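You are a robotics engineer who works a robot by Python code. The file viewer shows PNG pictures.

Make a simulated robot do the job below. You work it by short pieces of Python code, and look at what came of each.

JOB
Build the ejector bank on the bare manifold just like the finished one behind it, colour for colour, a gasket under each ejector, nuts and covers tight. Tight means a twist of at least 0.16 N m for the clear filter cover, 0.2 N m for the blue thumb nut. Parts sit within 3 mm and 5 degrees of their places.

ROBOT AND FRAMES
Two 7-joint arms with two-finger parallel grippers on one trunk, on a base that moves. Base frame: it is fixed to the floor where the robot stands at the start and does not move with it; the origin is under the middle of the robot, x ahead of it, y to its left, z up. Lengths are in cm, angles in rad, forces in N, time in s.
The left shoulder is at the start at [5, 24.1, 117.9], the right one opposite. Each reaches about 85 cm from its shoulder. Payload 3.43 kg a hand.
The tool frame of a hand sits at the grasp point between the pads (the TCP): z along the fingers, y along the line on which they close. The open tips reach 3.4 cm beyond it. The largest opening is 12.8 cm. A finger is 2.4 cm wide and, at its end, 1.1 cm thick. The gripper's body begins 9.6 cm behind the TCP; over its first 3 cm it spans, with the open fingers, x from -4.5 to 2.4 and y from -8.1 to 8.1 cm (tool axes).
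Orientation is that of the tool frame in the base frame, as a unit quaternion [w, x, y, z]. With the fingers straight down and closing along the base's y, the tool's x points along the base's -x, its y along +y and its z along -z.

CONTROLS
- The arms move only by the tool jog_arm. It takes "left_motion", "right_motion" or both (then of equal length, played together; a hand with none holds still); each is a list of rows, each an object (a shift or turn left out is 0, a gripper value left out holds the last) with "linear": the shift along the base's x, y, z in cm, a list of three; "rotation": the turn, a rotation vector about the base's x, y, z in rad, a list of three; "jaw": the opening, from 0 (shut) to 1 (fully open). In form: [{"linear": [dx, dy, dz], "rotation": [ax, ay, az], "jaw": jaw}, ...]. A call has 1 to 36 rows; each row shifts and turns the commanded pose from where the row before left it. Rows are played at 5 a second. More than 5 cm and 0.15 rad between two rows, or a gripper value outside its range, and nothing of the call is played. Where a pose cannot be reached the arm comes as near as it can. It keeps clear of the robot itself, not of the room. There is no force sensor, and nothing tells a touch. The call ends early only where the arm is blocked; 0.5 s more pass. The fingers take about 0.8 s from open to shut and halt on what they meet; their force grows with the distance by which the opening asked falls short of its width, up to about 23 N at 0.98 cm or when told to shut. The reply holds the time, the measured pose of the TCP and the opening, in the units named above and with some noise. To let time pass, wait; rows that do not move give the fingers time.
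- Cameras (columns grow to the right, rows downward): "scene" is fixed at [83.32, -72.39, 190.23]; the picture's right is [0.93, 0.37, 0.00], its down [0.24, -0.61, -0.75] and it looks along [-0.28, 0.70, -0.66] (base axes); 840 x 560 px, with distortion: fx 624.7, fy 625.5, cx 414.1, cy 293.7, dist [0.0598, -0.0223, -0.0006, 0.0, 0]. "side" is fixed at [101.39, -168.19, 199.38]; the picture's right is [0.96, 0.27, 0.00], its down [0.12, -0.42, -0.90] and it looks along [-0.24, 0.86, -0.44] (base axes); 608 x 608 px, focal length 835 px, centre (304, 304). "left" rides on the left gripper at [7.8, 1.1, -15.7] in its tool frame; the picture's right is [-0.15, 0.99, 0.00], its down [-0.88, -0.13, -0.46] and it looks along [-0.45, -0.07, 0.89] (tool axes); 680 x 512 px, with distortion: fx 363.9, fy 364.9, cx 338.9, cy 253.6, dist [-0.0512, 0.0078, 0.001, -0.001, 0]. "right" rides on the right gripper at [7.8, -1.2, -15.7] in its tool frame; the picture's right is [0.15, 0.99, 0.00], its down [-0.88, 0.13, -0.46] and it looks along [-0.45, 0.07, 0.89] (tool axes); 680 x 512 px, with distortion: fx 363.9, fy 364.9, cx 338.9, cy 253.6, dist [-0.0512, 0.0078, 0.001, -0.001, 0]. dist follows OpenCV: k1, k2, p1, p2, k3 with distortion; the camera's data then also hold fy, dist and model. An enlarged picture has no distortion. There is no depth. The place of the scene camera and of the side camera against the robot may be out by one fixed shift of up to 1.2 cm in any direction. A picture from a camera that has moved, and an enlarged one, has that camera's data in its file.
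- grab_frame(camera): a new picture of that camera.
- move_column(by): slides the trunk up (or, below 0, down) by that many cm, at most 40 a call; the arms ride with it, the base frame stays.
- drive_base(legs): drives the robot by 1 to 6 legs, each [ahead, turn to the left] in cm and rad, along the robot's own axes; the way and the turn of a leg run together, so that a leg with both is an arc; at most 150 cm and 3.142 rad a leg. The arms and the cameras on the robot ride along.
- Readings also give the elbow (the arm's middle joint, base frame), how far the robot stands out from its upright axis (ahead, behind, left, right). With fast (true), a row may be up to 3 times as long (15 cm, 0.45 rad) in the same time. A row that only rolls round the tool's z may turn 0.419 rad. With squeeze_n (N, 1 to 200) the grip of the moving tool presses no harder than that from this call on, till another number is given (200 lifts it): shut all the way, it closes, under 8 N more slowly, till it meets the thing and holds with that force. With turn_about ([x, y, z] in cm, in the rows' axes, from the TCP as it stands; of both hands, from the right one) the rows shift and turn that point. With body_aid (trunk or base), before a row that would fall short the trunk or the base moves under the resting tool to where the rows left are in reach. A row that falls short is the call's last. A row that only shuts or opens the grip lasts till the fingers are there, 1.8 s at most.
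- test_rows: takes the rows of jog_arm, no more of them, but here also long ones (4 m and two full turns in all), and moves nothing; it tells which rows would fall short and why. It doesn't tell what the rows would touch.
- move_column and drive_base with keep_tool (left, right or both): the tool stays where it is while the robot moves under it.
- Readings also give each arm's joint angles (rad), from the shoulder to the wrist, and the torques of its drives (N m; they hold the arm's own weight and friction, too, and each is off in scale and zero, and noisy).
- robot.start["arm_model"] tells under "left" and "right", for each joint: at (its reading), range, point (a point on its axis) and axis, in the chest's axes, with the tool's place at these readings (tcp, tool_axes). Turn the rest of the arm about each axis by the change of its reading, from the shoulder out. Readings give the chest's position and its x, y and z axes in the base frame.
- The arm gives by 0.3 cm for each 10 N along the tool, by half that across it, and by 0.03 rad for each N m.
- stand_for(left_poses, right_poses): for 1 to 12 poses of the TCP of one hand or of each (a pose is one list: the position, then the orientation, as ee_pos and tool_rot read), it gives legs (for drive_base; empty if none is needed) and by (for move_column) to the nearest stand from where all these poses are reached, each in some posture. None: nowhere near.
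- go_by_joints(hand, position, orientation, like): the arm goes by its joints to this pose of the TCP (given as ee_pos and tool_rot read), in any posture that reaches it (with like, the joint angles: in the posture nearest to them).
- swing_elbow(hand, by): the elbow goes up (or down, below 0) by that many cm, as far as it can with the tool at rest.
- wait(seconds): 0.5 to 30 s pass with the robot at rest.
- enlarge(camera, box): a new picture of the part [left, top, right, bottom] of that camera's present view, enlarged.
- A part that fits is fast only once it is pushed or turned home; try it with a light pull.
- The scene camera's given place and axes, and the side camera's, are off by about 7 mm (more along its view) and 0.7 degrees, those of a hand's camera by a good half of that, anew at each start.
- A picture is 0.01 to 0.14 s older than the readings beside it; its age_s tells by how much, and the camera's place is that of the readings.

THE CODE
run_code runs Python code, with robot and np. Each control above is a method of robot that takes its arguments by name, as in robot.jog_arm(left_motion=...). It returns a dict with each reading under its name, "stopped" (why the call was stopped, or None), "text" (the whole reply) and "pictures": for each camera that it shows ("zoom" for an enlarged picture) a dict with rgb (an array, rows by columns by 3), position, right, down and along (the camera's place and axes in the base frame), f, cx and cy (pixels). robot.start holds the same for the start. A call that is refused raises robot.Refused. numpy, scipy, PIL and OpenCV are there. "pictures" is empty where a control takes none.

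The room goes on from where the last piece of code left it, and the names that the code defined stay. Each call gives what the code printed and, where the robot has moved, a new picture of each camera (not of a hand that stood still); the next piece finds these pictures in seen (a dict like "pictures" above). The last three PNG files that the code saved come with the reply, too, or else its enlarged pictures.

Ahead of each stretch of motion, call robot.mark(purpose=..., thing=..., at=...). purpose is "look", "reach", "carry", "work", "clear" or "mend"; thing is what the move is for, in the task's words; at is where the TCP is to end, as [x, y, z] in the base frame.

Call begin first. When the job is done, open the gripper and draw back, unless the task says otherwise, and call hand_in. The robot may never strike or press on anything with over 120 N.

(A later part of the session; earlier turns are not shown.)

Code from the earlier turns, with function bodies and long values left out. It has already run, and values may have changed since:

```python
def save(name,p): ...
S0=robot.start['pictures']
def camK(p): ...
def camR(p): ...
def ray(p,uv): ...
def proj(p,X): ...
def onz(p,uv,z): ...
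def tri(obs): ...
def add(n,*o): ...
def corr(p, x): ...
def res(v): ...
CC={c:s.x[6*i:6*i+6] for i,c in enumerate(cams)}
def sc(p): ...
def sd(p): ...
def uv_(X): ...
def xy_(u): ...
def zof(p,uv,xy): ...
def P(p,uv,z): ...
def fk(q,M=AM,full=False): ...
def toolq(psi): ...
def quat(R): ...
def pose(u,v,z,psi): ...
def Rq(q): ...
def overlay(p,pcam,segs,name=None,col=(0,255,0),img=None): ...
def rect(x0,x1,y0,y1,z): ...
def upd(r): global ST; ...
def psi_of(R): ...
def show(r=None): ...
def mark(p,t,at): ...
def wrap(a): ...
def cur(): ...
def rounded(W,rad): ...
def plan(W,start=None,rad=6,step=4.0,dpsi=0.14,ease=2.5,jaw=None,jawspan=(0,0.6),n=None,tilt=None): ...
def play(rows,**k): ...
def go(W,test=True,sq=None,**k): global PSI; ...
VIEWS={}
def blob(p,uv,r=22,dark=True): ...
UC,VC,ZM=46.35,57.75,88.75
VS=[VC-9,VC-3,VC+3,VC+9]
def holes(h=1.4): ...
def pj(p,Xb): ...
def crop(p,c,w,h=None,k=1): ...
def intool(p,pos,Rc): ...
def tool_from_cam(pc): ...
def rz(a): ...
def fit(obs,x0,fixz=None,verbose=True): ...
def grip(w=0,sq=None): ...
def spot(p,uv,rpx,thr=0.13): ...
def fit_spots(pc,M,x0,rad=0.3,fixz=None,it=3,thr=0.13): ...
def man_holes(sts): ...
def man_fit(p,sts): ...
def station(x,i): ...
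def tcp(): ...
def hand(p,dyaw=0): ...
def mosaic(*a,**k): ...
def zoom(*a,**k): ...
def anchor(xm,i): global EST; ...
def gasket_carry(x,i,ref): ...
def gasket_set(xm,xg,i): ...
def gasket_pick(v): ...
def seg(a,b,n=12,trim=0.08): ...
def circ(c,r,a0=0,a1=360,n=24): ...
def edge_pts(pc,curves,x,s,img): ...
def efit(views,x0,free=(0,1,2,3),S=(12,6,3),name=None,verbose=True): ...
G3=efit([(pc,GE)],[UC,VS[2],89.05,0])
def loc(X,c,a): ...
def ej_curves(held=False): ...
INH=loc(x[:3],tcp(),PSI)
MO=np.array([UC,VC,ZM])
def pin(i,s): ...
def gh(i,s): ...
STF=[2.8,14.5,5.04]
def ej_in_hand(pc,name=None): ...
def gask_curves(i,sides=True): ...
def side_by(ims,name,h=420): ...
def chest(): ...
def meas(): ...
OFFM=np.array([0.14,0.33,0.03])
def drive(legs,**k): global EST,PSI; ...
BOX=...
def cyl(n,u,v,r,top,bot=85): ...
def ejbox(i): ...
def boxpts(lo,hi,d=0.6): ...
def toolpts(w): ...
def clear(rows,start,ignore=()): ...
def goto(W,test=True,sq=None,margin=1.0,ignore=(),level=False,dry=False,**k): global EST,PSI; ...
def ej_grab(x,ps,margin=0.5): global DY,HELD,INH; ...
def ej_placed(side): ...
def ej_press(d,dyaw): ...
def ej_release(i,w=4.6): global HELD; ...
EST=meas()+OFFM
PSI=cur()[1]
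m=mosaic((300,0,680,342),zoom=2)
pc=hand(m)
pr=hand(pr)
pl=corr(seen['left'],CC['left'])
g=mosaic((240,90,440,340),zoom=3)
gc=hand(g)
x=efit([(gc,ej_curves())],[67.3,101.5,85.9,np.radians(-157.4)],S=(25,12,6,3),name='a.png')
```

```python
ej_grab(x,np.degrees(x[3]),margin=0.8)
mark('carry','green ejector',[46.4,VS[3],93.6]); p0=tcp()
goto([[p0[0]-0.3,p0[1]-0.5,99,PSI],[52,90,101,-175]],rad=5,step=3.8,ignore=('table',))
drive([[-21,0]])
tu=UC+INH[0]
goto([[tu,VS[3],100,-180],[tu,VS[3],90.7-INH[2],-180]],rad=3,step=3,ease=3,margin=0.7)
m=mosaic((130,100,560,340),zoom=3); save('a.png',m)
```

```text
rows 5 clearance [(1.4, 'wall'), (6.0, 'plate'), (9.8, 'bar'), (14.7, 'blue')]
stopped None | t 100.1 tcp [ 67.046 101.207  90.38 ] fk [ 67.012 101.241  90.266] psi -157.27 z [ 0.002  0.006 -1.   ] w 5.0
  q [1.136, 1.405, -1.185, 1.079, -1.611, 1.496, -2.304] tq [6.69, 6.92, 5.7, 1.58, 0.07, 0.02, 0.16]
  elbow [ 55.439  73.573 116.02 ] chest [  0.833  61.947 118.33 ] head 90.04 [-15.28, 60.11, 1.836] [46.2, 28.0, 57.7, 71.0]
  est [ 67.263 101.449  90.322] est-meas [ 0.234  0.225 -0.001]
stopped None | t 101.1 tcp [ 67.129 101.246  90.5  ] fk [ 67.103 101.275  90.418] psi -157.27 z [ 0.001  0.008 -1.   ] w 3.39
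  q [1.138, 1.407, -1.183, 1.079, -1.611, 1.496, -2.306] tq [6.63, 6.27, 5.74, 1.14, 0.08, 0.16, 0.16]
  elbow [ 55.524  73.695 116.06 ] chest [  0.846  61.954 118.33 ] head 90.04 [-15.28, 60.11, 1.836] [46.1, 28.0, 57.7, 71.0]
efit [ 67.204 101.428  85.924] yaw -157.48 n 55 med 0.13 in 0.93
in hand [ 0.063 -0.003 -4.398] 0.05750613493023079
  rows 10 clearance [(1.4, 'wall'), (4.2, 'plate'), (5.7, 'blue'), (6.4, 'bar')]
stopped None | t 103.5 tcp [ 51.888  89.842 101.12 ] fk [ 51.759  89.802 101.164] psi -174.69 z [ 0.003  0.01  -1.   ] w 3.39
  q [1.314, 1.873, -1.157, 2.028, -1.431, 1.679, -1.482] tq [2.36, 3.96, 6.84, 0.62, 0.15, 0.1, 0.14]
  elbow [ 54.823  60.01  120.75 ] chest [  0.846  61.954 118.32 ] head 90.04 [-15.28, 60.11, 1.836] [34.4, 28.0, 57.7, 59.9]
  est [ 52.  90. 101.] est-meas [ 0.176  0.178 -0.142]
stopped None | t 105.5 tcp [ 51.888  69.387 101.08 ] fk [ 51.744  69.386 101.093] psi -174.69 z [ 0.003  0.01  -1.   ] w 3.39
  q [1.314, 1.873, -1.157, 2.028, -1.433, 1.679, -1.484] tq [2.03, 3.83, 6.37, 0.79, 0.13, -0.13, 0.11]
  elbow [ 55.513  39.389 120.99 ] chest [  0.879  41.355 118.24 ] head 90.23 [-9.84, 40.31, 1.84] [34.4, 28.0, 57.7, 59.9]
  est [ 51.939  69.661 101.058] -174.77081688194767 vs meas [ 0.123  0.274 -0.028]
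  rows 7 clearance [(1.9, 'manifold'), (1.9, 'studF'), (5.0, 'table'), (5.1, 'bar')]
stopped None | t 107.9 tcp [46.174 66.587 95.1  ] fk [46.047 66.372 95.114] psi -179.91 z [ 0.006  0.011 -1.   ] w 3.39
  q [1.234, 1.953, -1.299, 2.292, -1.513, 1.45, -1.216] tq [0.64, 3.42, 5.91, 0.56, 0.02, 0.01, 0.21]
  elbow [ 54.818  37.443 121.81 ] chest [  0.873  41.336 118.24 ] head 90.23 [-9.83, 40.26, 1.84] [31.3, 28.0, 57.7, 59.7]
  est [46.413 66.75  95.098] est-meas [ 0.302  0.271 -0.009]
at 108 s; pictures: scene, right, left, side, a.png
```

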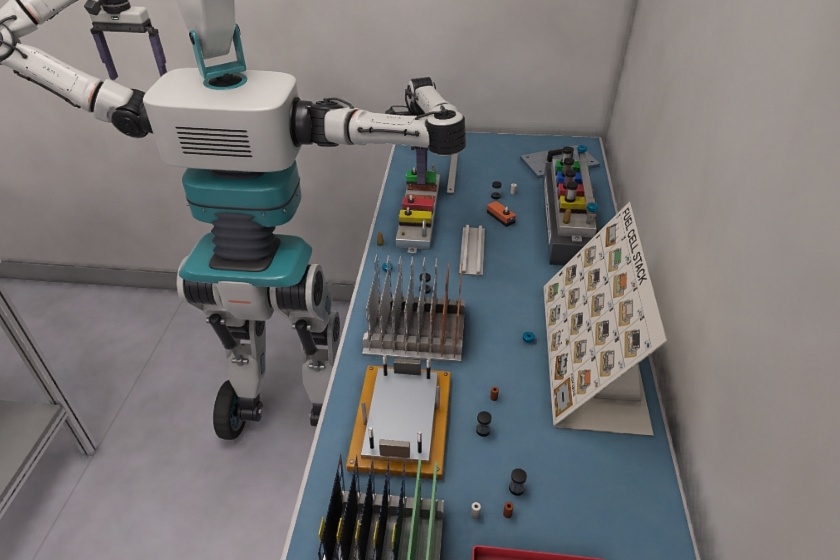

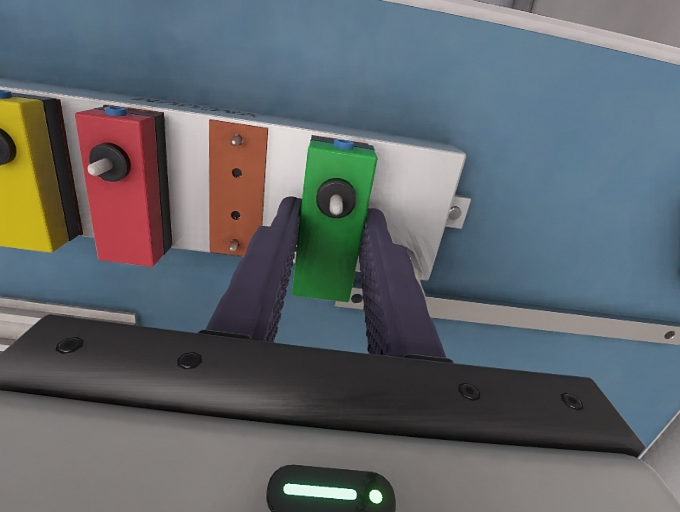

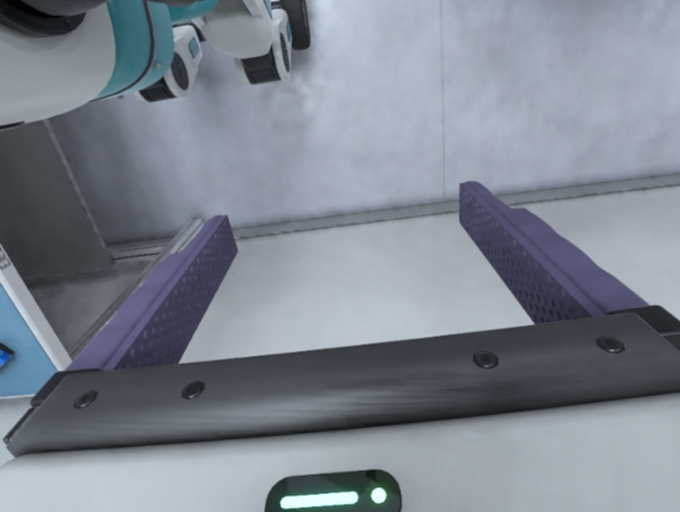

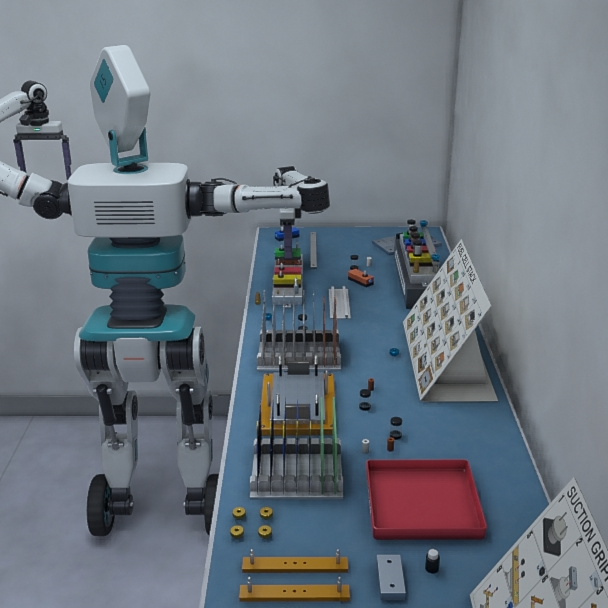

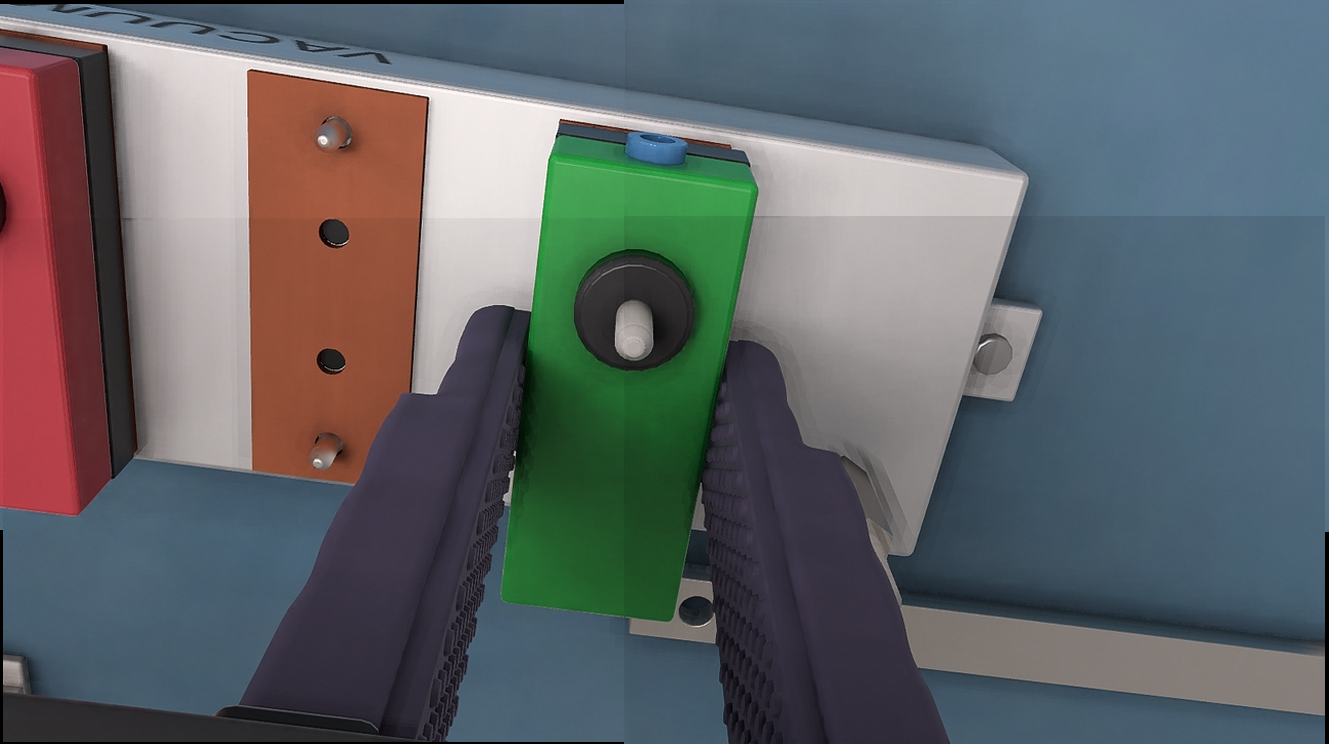

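```python
pc=hand(m)
xm=fit([(pc,[pin(2,-1),pin(2,1),gh(2,-1),gh(2,1)],[(324,140),(318,461),(333,232),(330,361)])],[*MO,0])
xm_=fit([(pc,[pin(2,-1),pin(2,1),gh(2,-1),gh(2,1),[0,18.05,-2.3]],[(324,140),(318,461),(333,232),(330,361),(993,354)])],[*MO,0])
xe=ej_in_hand(pc)
x3=efit([(pc,[seg([-4.29,-1.69,0],[4.29,-1.69,0],20),seg([-4.29,-1.69,0],[-4.29,1.69,0]),seg([-4.29,1.69,-.25],[1,1.69,-.25],10),seg([4.29,-1.69,0],[4.29,0.8,0],8)])],G3+[*(xm[:3]-MO),0],S=(6,3)); print('via gasket',x3[:3]-G3[:3]+MO)
print('gasket4 edge',P(pc,(561,120),xm[2]+.25)-(xm[:3]-MO),P(pc,(731,145),xm[2]+.25)-(xm[:3]-MO))
for a in (xm,xm_):
    d=station(a,3)+[0,0,0.33]-xe[:3]; dyaw=np.degrees(wrap(a[3]+np.pi-xe[3])); print('to go',d,dyaw)
```

```text
fit [46.57  57.739 88.708] yaw -0.04 rms 0.25 max 0.47
fit [46.574 57.738 88.703] yaw 0.03 rms 0.24 max 0.44
efit [46.38  66.77  90.625] yaw -179.84 n 68 med 0.19 in 1.00
in hand [ 0.033 -0.02  -4.473]
efit [46.522 60.787 89.074] yaw 0.02 n 50 med 0.13 in 0.98
via gasket [46.508 57.779 88.833]
gasket4 edge [42.083 65.049 89.   ] [42.052 68.385 89.   ]
to go [ 0.196 -0.031 -1.587] -0.19392794905728306
to go [ 0.19  -0.032 -1.592] -0.12732410853227694
at 108 s; pictures: none, as the robot has not moved
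```

```python
def goto(W,test=True,sq=None,margin=1.0,ignore=(),level=None,dry=False,**k):
    global PSI,EST
    rows=plan(W,start=[*EST,PSI],**k)
    cl=clear(rows,[*EST,PSI],ignore); print('  rows',len(rows),'clearance',cl)
    if cl[0][0]<margin: raise RuntimeError('too close')
    if level is not None:
        z_=xy_([level[0],level[1],-1]); ax=np.cross(z_,[0,0,-1.]); n_=max(2,len(rows)//2); done=0
        for r in rows[:n_]:
            a=r['rotation'][2]; r['rotation']=[float(b) for b in np.array(r['rotation'])+rz(done+a/2)@ax/n_]; done+=a
    if test:
        t=robot.test_rows(right_motion=rows[:36])
        if 'every row is in reach' not in t['text']: print('NOT MOVED:',t['text']); raise RuntimeError('reach')
    if dry: return rows
    r=play(rows,**({} if sq is None else {'squeeze_n':sq})); PSI=W[-1][3]; EST=np.array(W[-1][:3],float)
    print('  est',EST,'est-meas',EST-meas())
    if r['stopped']: raise RuntimeError(r['stopped'])
    return r
t=EST+[0.18,0.01,-1.55]
goto([[t[0],t[1],EST[2]-0.35,PSI-0.15],[t[0],t[1],t[2]-0.27,PSI-0.15]],step=0.5,rad=0.25,margin=-1,level=(0.002,0.007))
m=mosaic((0,80,446,290),zoom=3); pc=hand(m); xe=ej_in_hand(pc)
xy2=efit([(pc,ej_placed(1))],[xe[0],xe[1]-12,xe[2],np.pi],S=(12,6,3),name='a.png'); print('green - red',xe[:3]-xy2[:3],np.degrees(wrap(xe[3]-xy2[3])))
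```

```text
rows 7 clearance [(0.1, 'manifold'), (1.4, 'studF'), (3.2, 'table'), (3.6, 'bar')]
stopped None | t 109.5 tcp [46.378 66.459 93.54 ] fk [46.335 66.462 93.578] psi -179.79 z [ 0.003  0.006 -1.   ] w 3.39
  q [1.206, 1.941, -1.339, 2.276, -1.546, 1.401, -1.222] tq [-0.41, 3.35, 4.07, 1.11, 0.04, -0.41, 0.09]
  elbow [ 54.415  37.749 122.04 ] chest [  0.871  41.326 118.32 ] head 90.22 [-9.83, 40.26, 1.84] [31.4, 28.0, 57.7, 59.7]
  est [46.593 66.76  93.278] est-meas [ 0.236  0.3   -0.281]
efit [46.554 66.768 88.816] yaw -179.76 n 54 med 0.15 in 1.00
in hand [ 0.039 -0.008 -4.461]
efit [46.583 54.708 88.856] yaw 180.15 n 49 med 0.17 in 0.90
green - red [-0.029 12.059 -0.039] 0.09146474237009482
at 110 s; pictures: scene, right, side, a.png
```

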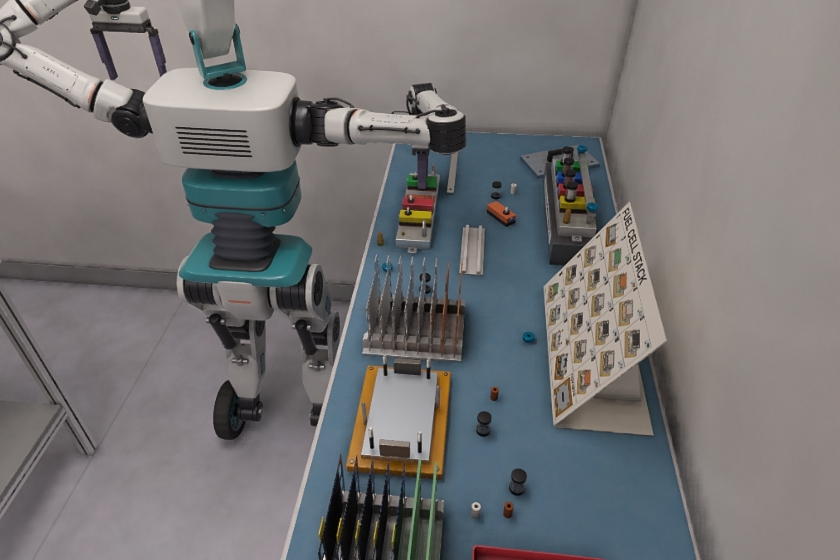

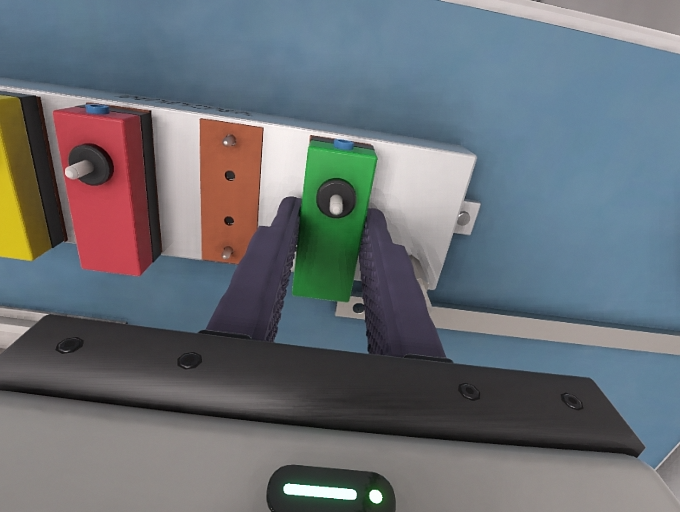

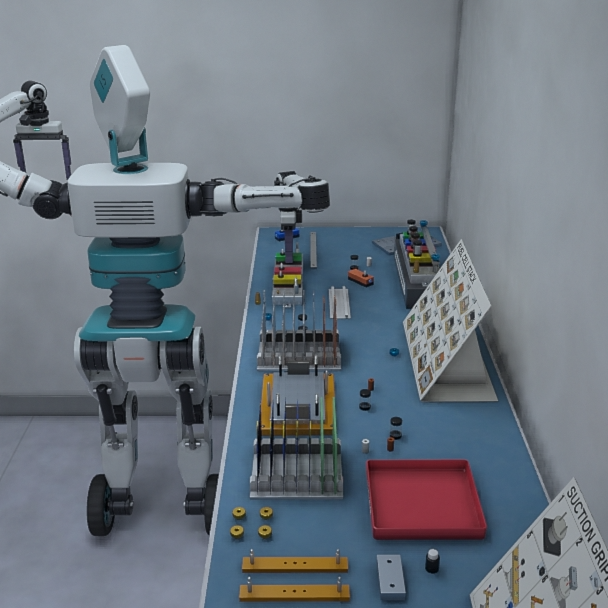

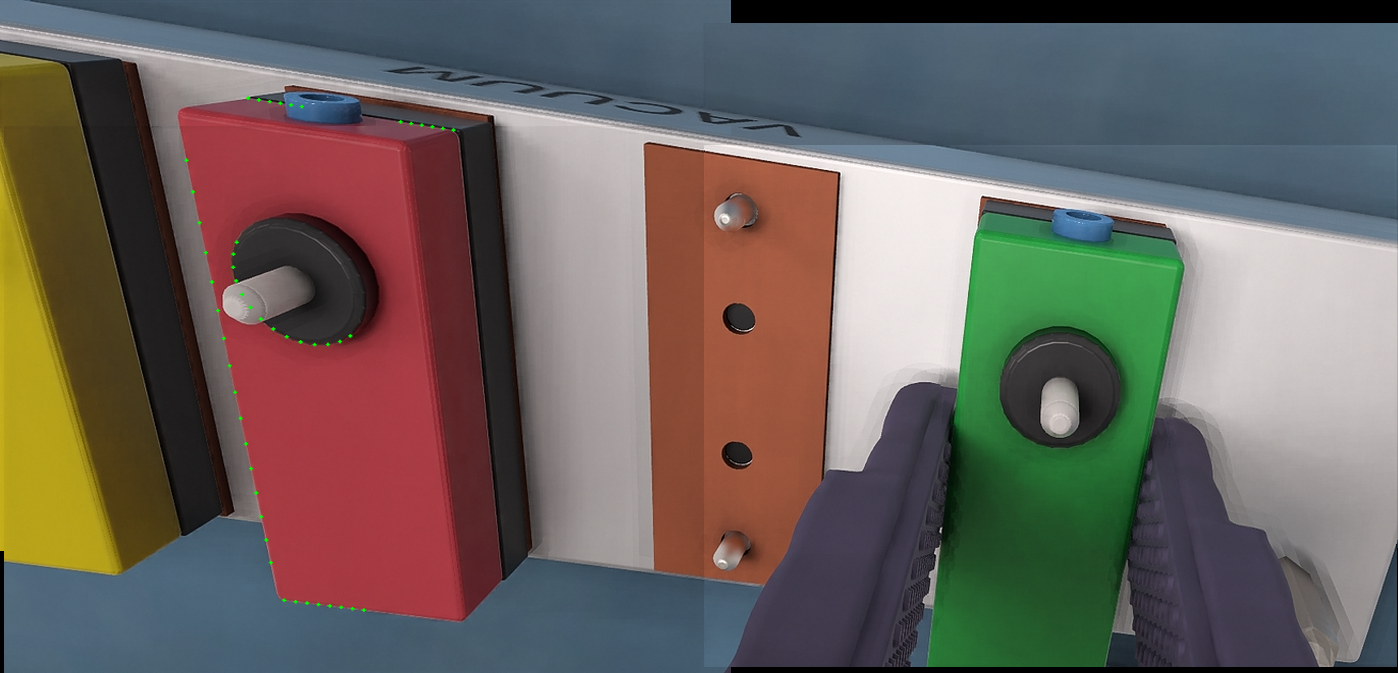

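```python
mark('clear','green ejector',[46.5,66.8,100])
ej_release(3); EST=np.array([UC,VS[3],89.1])-rz(np.radians(PSI))@INH+[0.06,0.06,0]
BOX.pop('blue')
mark('reach','blue ejector',[45.1,96.75,90.25]); p0=tcp()
goto([[p0[0],p0[1],100.5,PSI],[45.1,96.75,100,-149.4],[45.1,96.75,94.3,-149.4]],rad=3.5,ignore=('ej3',),jaw=5.4,jawspan=(0.4,0.8))
g=mosaic((240,90,440,340),zoom=3); gc=hand(g)
x=efit([(gc,ej_curves())],[45.1,96.75,85.9,np.radians(-149.4)],S=(25,12,6,3),name='a.png')
```

```text
stopped None | t 110.3 tcp [46.47  66.568 93.55 ] fk [46.382 66.585 93.702] psi -179.79 z [ 0.003  0.006 -1.   ] w 4.56
  q [1.206, 1.941, -1.333, 2.276, -1.545, 1.403, -1.222] tq [1.25, 4.44, 5.59, 0.78, 0.15, 0.06, 0.14]
  elbow [ 54.415  37.749 122.04 ] chest [  0.898  41.35  118.31 ] head 90.23 [-9.83, 40.26, 1.84] [31.4, 28.0, 57.7, 59.7]
  rows 13 clearance [(0.9, 'studF'), (1.7, 'manifold'), (1.8, 'stem3'), (4.7, 'table')]
Traceback (most recent call last):
  File "code60", line 6, in <module>
    goto([[p0[0],p0[1],100.5,PSI],[45.1,96.75,100,-149.4],[45.1,96.75,94.3,-149.4]],rad=3.5,ignore=('ej3',),jaw=5.4,jawspan=(0.4,0.8))
    ~~~~^^^^^^^^^^^^^^^^^^^^^^^^^^^^^^^^^^^^^^^^^^^^^^^^^^^^^^^^^^^^^^^^^^^^^^^^^^^^^^^^^^^^^^^^^^^^^^^^^^^^^^^^^^^^^^^^^^^^^^^^^^^^^^
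  File "code59", line 6, in goto
    if cl[0][0]<margin: raise RuntimeError('too close')
                        ^^^^^^^^^^^^^^^^^^^^^^^^^^^^^^^
RuntimeError: too close
at 110 s; pictures: scene, right, side
```

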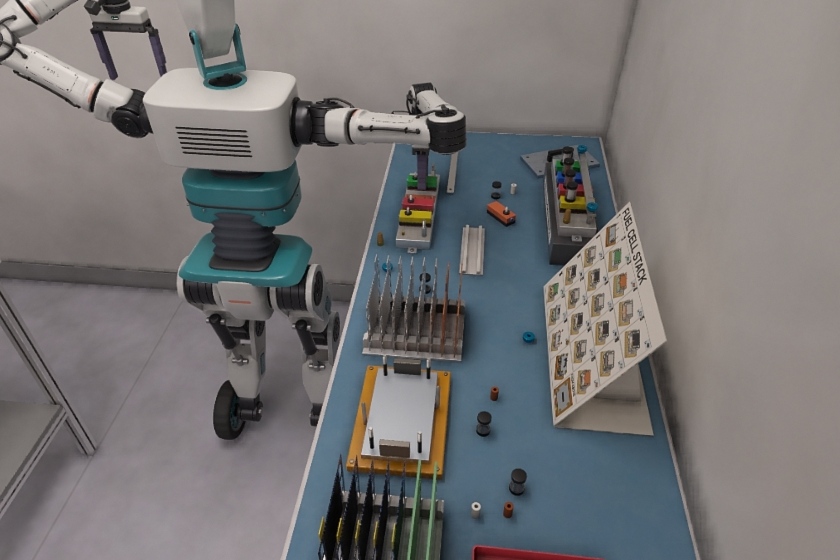

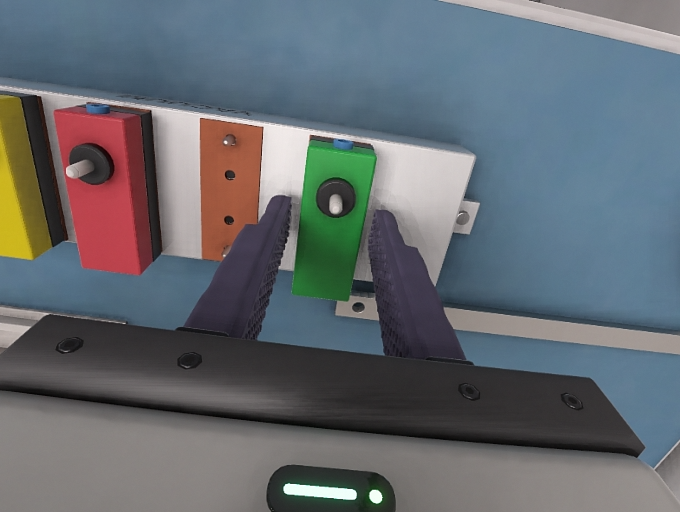

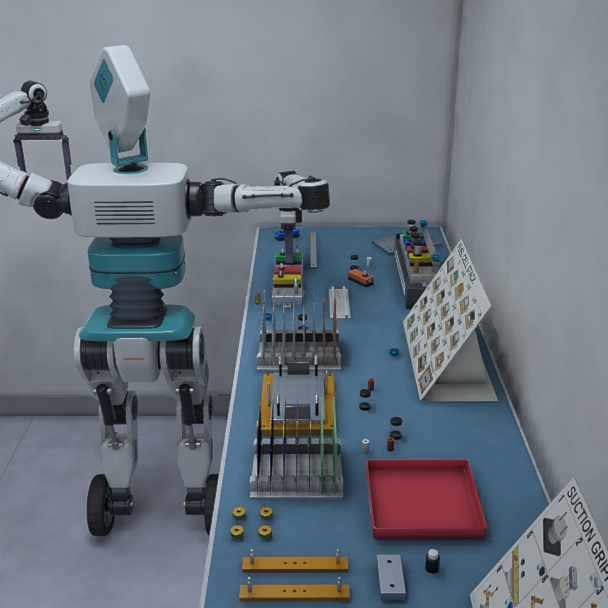

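```python
goto([[p0[0],p0[1],101,PSI],[45.1,96.75,100,-149.4],[45.1,96.75,94.3,-149.4]],rad=3.5,ignore=('ej3',),jaw=5.4,jawspan=(0.4,0.8),margin=0.8)
g=mosaic((240,90,440,340),zoom=3); gc=hand(g)
x=efit([(gc,ej_curves())],[45.1,96.75,85.9,np.radians(-149.4)],S=(25,12,6,3),name='a.png')
```

```text
rows 13 clearance [(0.9, 'studF'), (1.7, 'manifold'), (1.9, 'stem3'), (4.7, 'table')]
stopped None | t 113.6 tcp [44.973 96.507 94.22 ] fk [44.945 96.459 94.303] psi -149.14 z [-0.002 -0.    -1.   ] w 5.36
  q [1.325, 0.906, -1.152, 1.122, -1.805, 1.702, -1.939] tq [12.78, 2.05, 5.31, 2.27, 0.09, 0.05, 0.11]
  elbow [ 48.175  66.706 114.52 ] chest [  0.882  41.406 118.6  ] head 90.23 [-9.83, 40.26, 1.84] [61.7, 28.0, 57.8, 54.1]
  est [45.1  96.75 94.3 ] est-meas [0.141 0.267 0.039]
efit [45.056 96.905 85.903] yaw -149.03 n 70 med 0.20 in 0.99
at 114 s; pictures: scene, right, side, a.png
```

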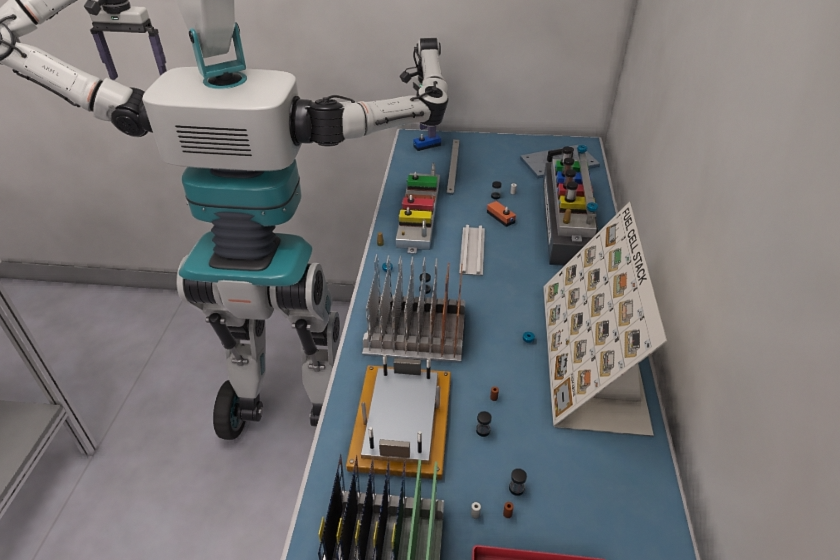

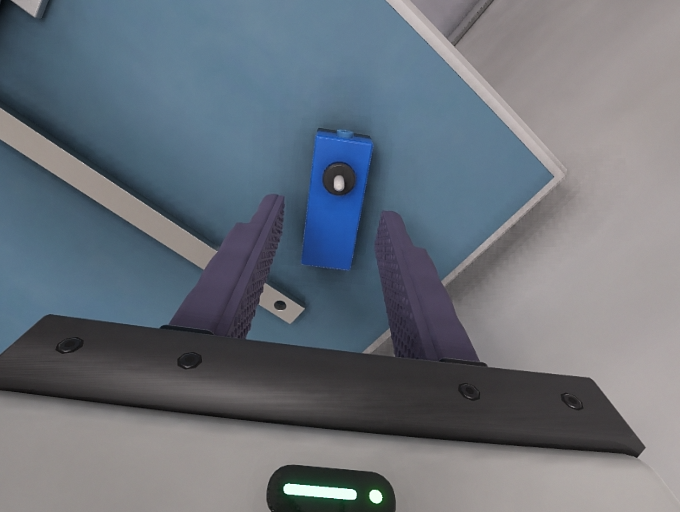

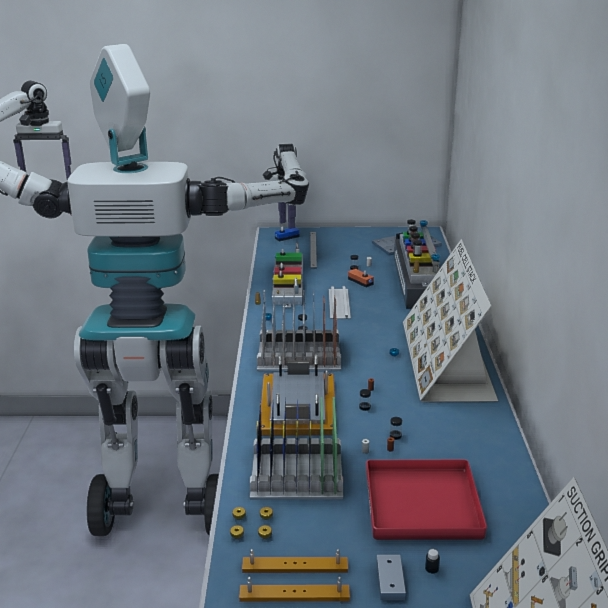

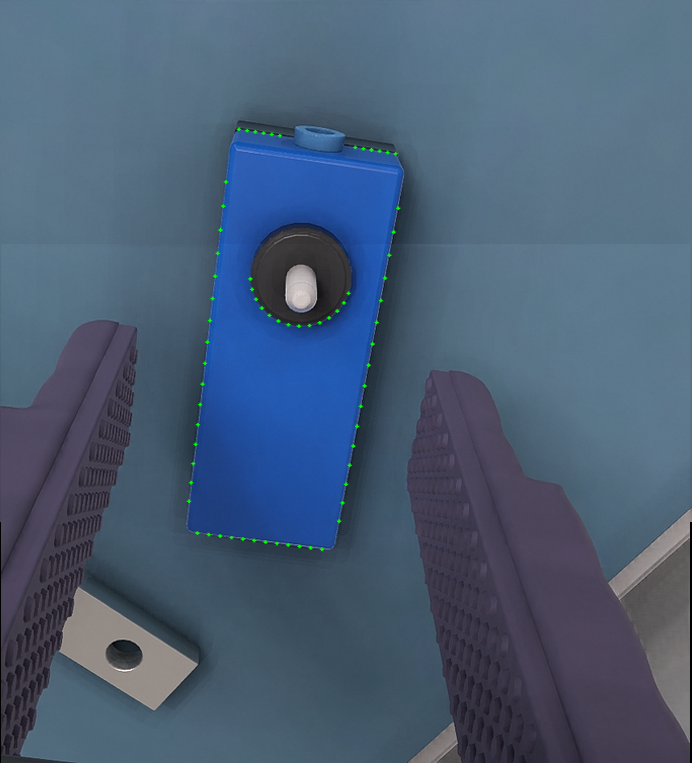

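```python
ej_grab(x,np.degrees(x[3]),margin=0.8)
mark('carry','blue ejector',[46.4,VS[2],93.6]); p0=tcp(); tu=UC+INH[0]
goto([[p0[0],p0[1]-0.5,100,PSI],[46.5,72,101.5,-180],[tu,VS[2],101,-180],[tu,VS[2],90.7-INH[2],-180]],rad=3.5,step=3.8,ease=3,ignore=('table',),margin=0.9)
m=mosaic((130,100,560,340),zoom=3); pc=hand(m)
xe=ej_in_hand(pc)
xr=efit([(pc,ej_placed(1))],[UC+.1,VS[1],89.1,np.pi],S=(20,10,5,3)); xg=efit([(pc,ej_placed(-1))],[UC+.1,VS[3],89.1,np.pi],S=(20,10,5,3),name='a.png')
print(xg-xr)
```

```text
rows 6 clearance [(5.7, 'bar'), (6.1, 'wall'), (18.0, 'manifold'), (18.3, 'studF')]
stopped None | t 115.1 tcp [45.067 96.699 90.28 ] fk [44.961 96.654 90.294] psi -149.04 z [-0.     0.002 -1.   ] w 5.08
  q [1.258, 0.892, -1.166, 1.094, -1.815, 1.618, -1.951] tq [12.07, 2.75, 5.37, 2.69, 0.1, -0.04, 0.19]
  elbow [ 48.119  66.69  112.99 ] chest [  0.882  41.406 118.6  ] head 90.23 [-9.83, 40.26, 1.84] [61.9, 28.0, 57.8, 53.8]
  est [45.056 96.905 90.253] est-meas [ 0.042  0.229 -0.034]
stopped None | t 116.2 tcp [45.067 96.699 90.27 ] fk [44.961 96.654 90.294] psi -149.04 z [-0.     0.002 -1.   ] w 3.38
  q [1.258, 0.892, -1.166, 1.094, -1.815, 1.618, -1.951] tq [12.26, 3.15, 5.26, 2.87, 0.04, -0.06, 0.22]
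  elbow [ 48.119  66.69  112.99 ] chest [  0.882  41.406 118.6  ] head 90.23 [-9.83, 40.26, 1.84] [61.9, 28.0, 57.8, 53.8]
efit [45.015 96.874 85.897] yaw -149.05 n 55 med 0.18 in 1.00
in hand [ 0.05   0.006 -4.356] -0.019912369798850617
  rows 16 clearance [(1.5, 'ej1'), (1.5, 'ej3'), (2.0, 'manifold'), (2.7, 'stem1')]
stopped None | t 119.8 tcp [46.486 60.523 94.97 ] fk [46.4   60.571 95.066] psi -179.56 z [-0.001 -0.004 -1.   ] w 3.38
  q [1.283, 2.173, -1.379, 2.409, -1.497, 1.422, -1.33] tq [-1.56, 2.96, 5.46, 0.99, 0.05, -0.02, 0.21]
  elbow [ 51.733  31.307 122.8  ] chest [  0.995  41.365 118.16 ] head 90.23 [-9.83, 40.26, 1.84] [28.0, 28.0, 57.6, 56.8]
  est [46.4   60.75  95.056] est-meas [-0.043  0.203  0.038]
efit [46.371 60.735 90.622] yaw -179.31 n 68 med 0.21 in 0.93
in hand [ 0.029  0.015 -4.435]
efit [46.031 54.912 89.865] yaw 180.09 n 48 med 0.25 in 0.77
efit [46.026 66.309 90.104] yaw 180.02 n 45 med 0.22 in 0.69
[-0.005 11.397  0.24  -0.001]
at 120 s; pictures: scene, right, side, a.png
```

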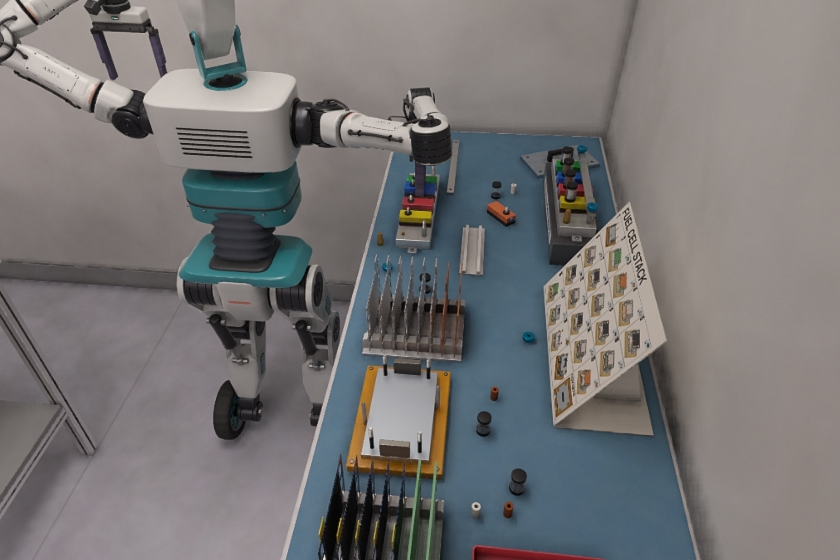

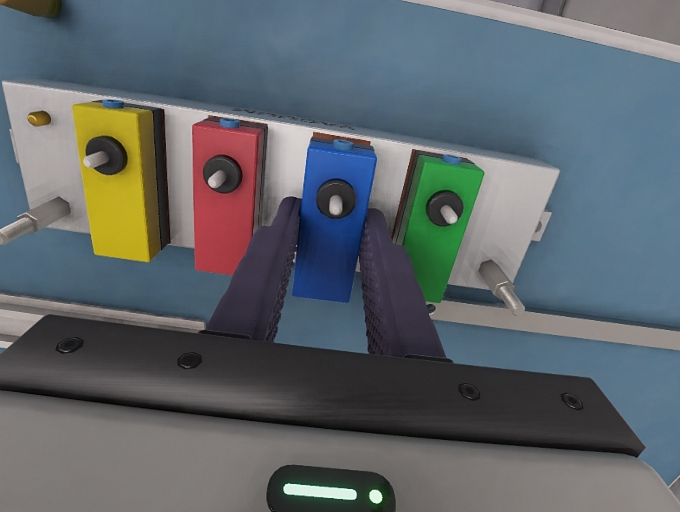

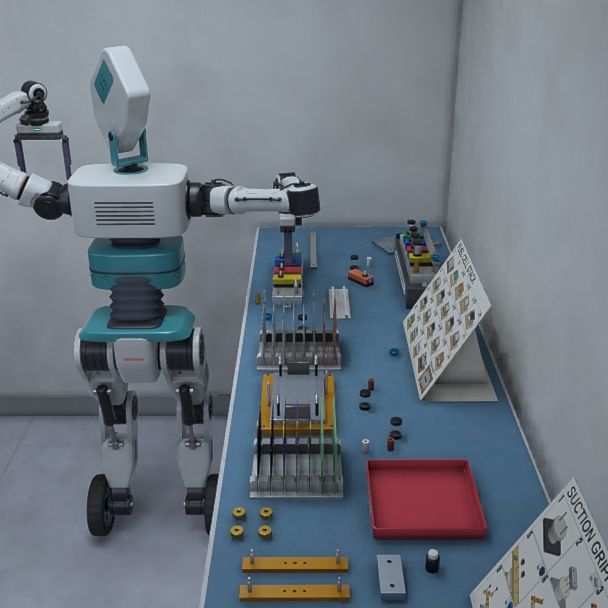

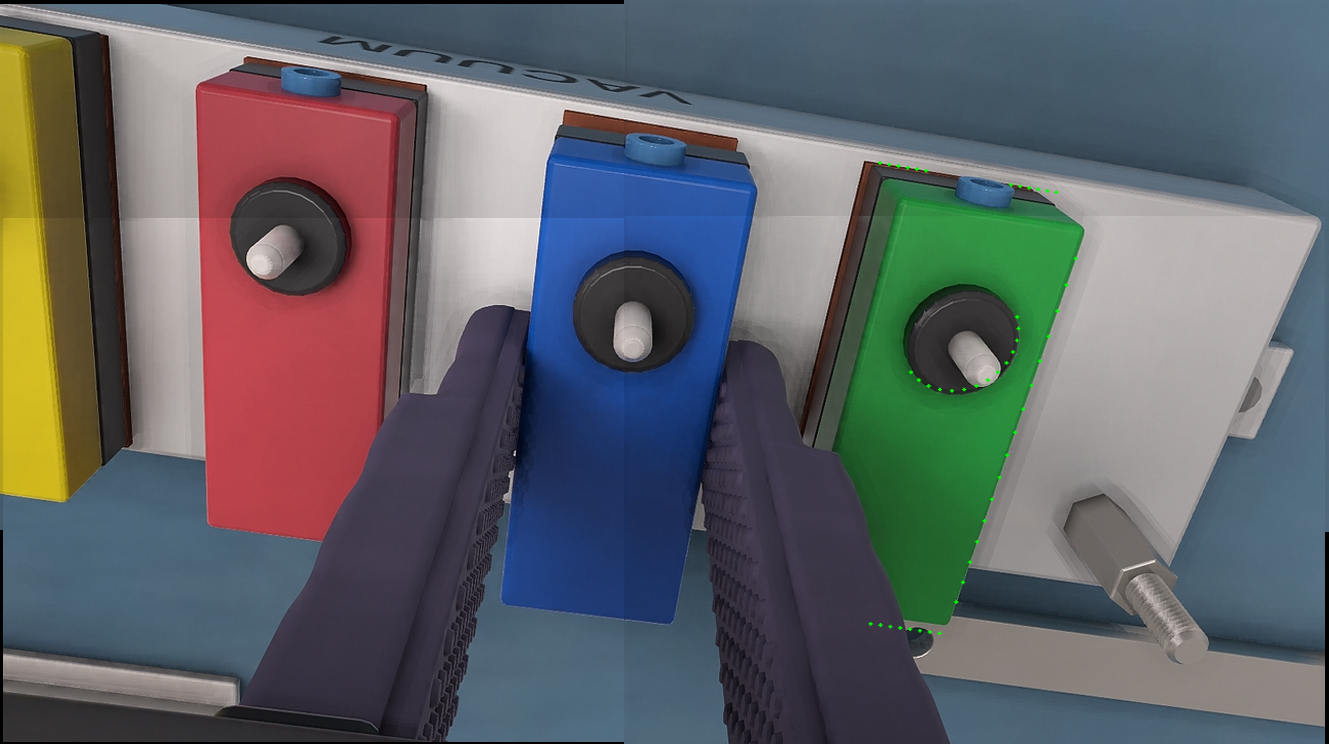

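```python
xm=fit([(pc,[STF,[-2+.06,-3+.04,4.9],[-2+.04,9+.08,4.9],[-4.28,3-1.68,0.25],[-4.28,3+1.7,0.25]],[(1189,648),(262,262),(986,372),(565,110),(738,137)])],[*MO,0])
xr=efit([(pc,ej_placed(1))],[*(station(xm,1)+[0.06,0.04,.37]),np.pi],S=(4,3)); xg=efit([(pc,ej_placed(-1))],[*(station(xm,3)+[0.04,0.08,.37]),np.pi],S=(4,3))
print(xg-xr,(xg+xr)[:3]/2-station(xm,2))
d=station(xm,2)+[0,0,0.35]-xe[:3]; dyaw=np.degrees(wrap(xm[3]+np.pi-xe[3])); print('to go',d,dyaw)
```

```text
fit [46.334 57.648 88.79 ] yaw 0.04 rms 0.53 max 1.45
efit [46.437 54.676 89.231] yaw 180.08 n 50 med 0.12 in 0.92
efit [46.433 66.728 89.146] yaw 180.01 n 47 med 0.17 in 0.94
[-0.004 12.052 -0.085 -0.001] [0.102 0.054 0.399]
to go [-0.039 -0.087 -1.481] -0.657935339280467
at 120 s; pictures: none, as the robot has not moved
```

```python
m=ej_press(d+[0.01,0.02,0],-0.55); pc=hand(m); xe=ej_in_hand(pc)
xr=efit([(pc,ej_placed(1))],[*(xe[:3]+[0.05,-6,0.03]),np.pi],S=(7,4,3)); xg=efit([(pc,ej_placed(-1))],[*(xe[:3]+[0.05,6.05,0]),np.pi],S=(7,4,3),name='a.png')
print('blue - mean',xe[:3]-(xg+xr)[:3]/2,np.degrees(wrap(xe[3]-xg[3])))
```

```text
rows 6 clearance [(0.2, 'manifold'), (1.4, 'ej1'), (1.5, 'ej3'), (2.2, 'stem1')]
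stopped None | t 121.2 tcp [46.392 60.559 93.47 ] fk [46.437 60.463 93.518] psi 179.51 z [-0.    -0.002 -1.   ] w 3.38
  q [1.281, 2.168, -1.431, 2.41, -1.538, 1.384, -1.309] tq [-1.72, 3.55, 4.39, 1.02, 0.09, -0.13, 0.14]
  elbow [ 52.076  31.504 122.74 ] chest [  1.008  41.299 117.87 ] head 90.23 [-9.83, 40.26, 1.84] [28.0, 28.0, 57.5, 56.8]
  est [46.372 60.683 93.325] est-meas [-0.043  0.172 -0.169]
efit [46.34  60.657 88.905] yaw -180.45 n 61 med 0.20 in 0.98
in hand [ 0.031  0.026 -4.42 ]
efit [46.438 54.676 88.941] yaw 180.13 n 50 med 0.14 in 0.96
efit [46.412 66.718 88.915] yaw 180.01 n 41 med 0.16 in 0.85
blue - mean [-0.085 -0.04  -0.023] -0.46450868376723303
at 121 s; pictures: scene, right, side, a.png
```

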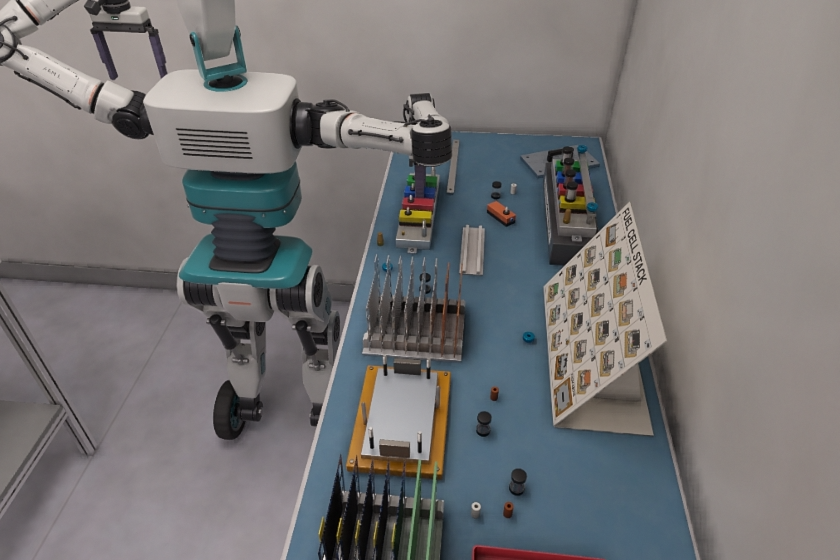

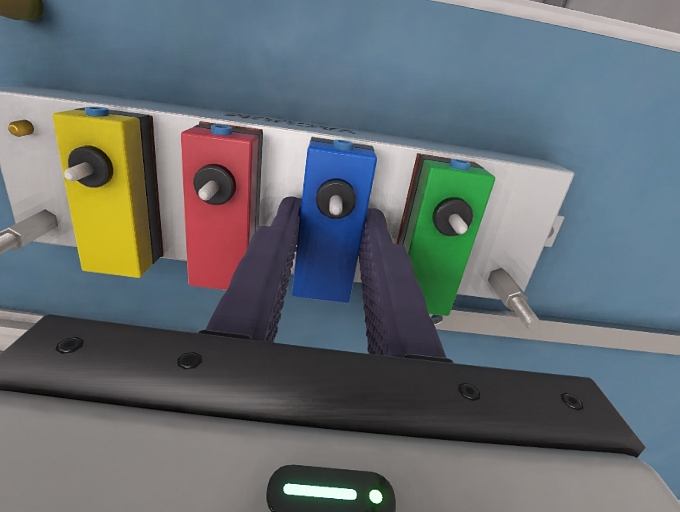

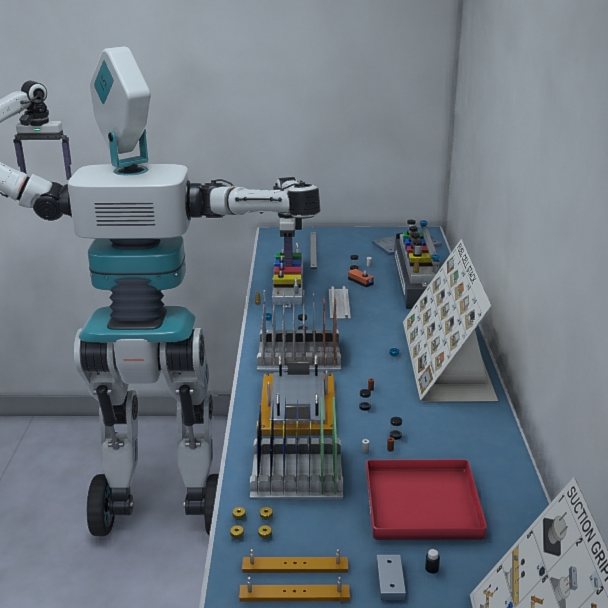

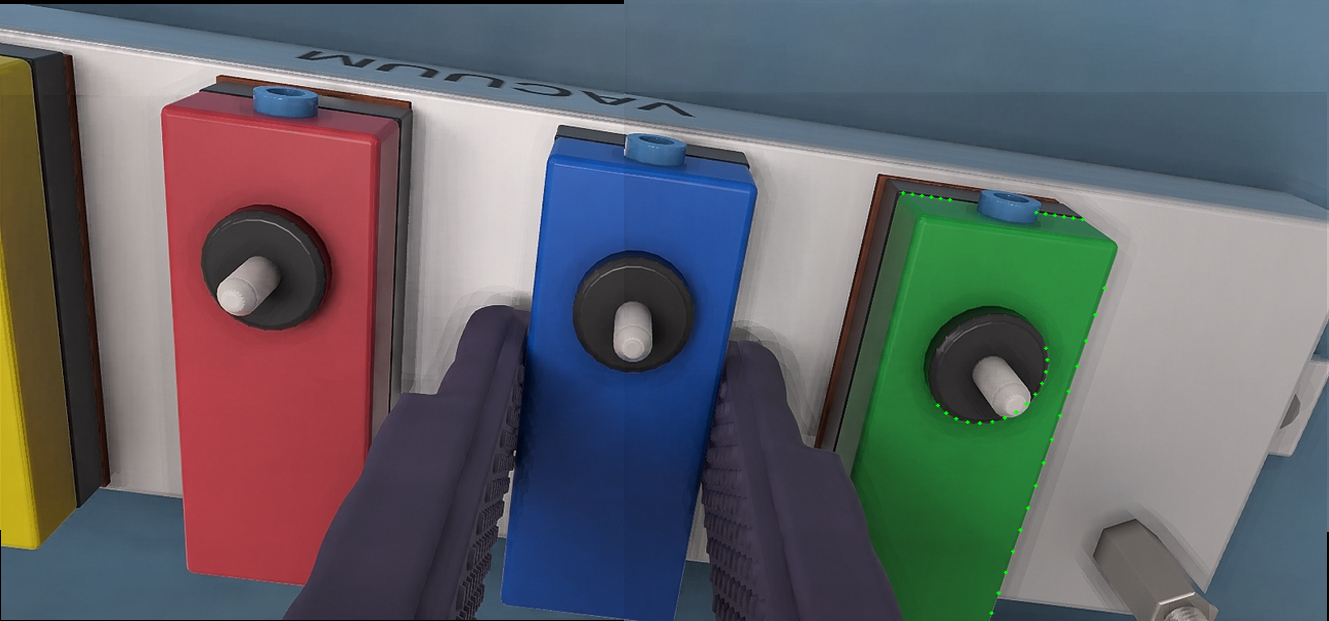

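```python
mark('clear','blue ejector',[46.4,60.7,100])
ej_release(2); EST=np.array([UC,VS[2],89.1])-rz(np.radians(PSI))@INH+[0.0,0.0,0]
BOX.pop('bar')
mark('reach','clamp bar',[54.63,84.5,89.45]); p0=tcp()
goto([[p0[0],p0[1],100.5,PSI],[53,80,101,-258],[54.63,84.5,99.5,-270]],rad=3.5,ignore=('ej2',),jaw=4.4,margin=0.8)
g=mosaic((230,20,450,340),zoom=3); save('a.png',g)
```

```text
stopped None | t 122.1 tcp [46.447 60.533 93.6  ] fk [46.522 60.42  93.651] psi 179.51 z [ 0.  0. -1.] w 4.57
  q [1.281, 2.171, -1.426, 2.409, -1.534, 1.388, -1.312] tq [-1.47, 3.41, 4.84, 0.91, 0.08, 0.0, 0.17]
  elbow [ 51.497  31.319 122.43 ] chest [  1.011  41.309 117.87 ] head 90.23 [-9.83, 40.26, 1.84] [28.0, 28.0, 57.5, 56.8]
  rows 15 clearance [(0.9, 'ej1'), (0.9, 'ej3'), (1.6, 'manifold'), (1.7, 'stem1')]
stopped None | t 125.6 tcp [54.534 84.398 99.72 ] fk [54.649 84.287 99.69 ] psi 90.17 z [-0.001 -0.008 -1.   ] w 4.5
  q [1.218, 1.332, -0.956, 1.442, -1.689, 1.836, 0.072] tq [8.17, 4.17, 6.31, 1.83, 0.12, 0.04, 0.18]
  elbow [ 54.73   55.434 115.64 ] chest [  1.024  41.357 117.89 ] head 90.23 [-9.83, 40.26, 1.84] [53.0, 28.0, 57.6, 60.3]
  est [54.63 84.5  99.5 ] est-meas [ 0.038  0.158 -0.205]
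at 126 s; pictures: scene, right, side, a.png
```

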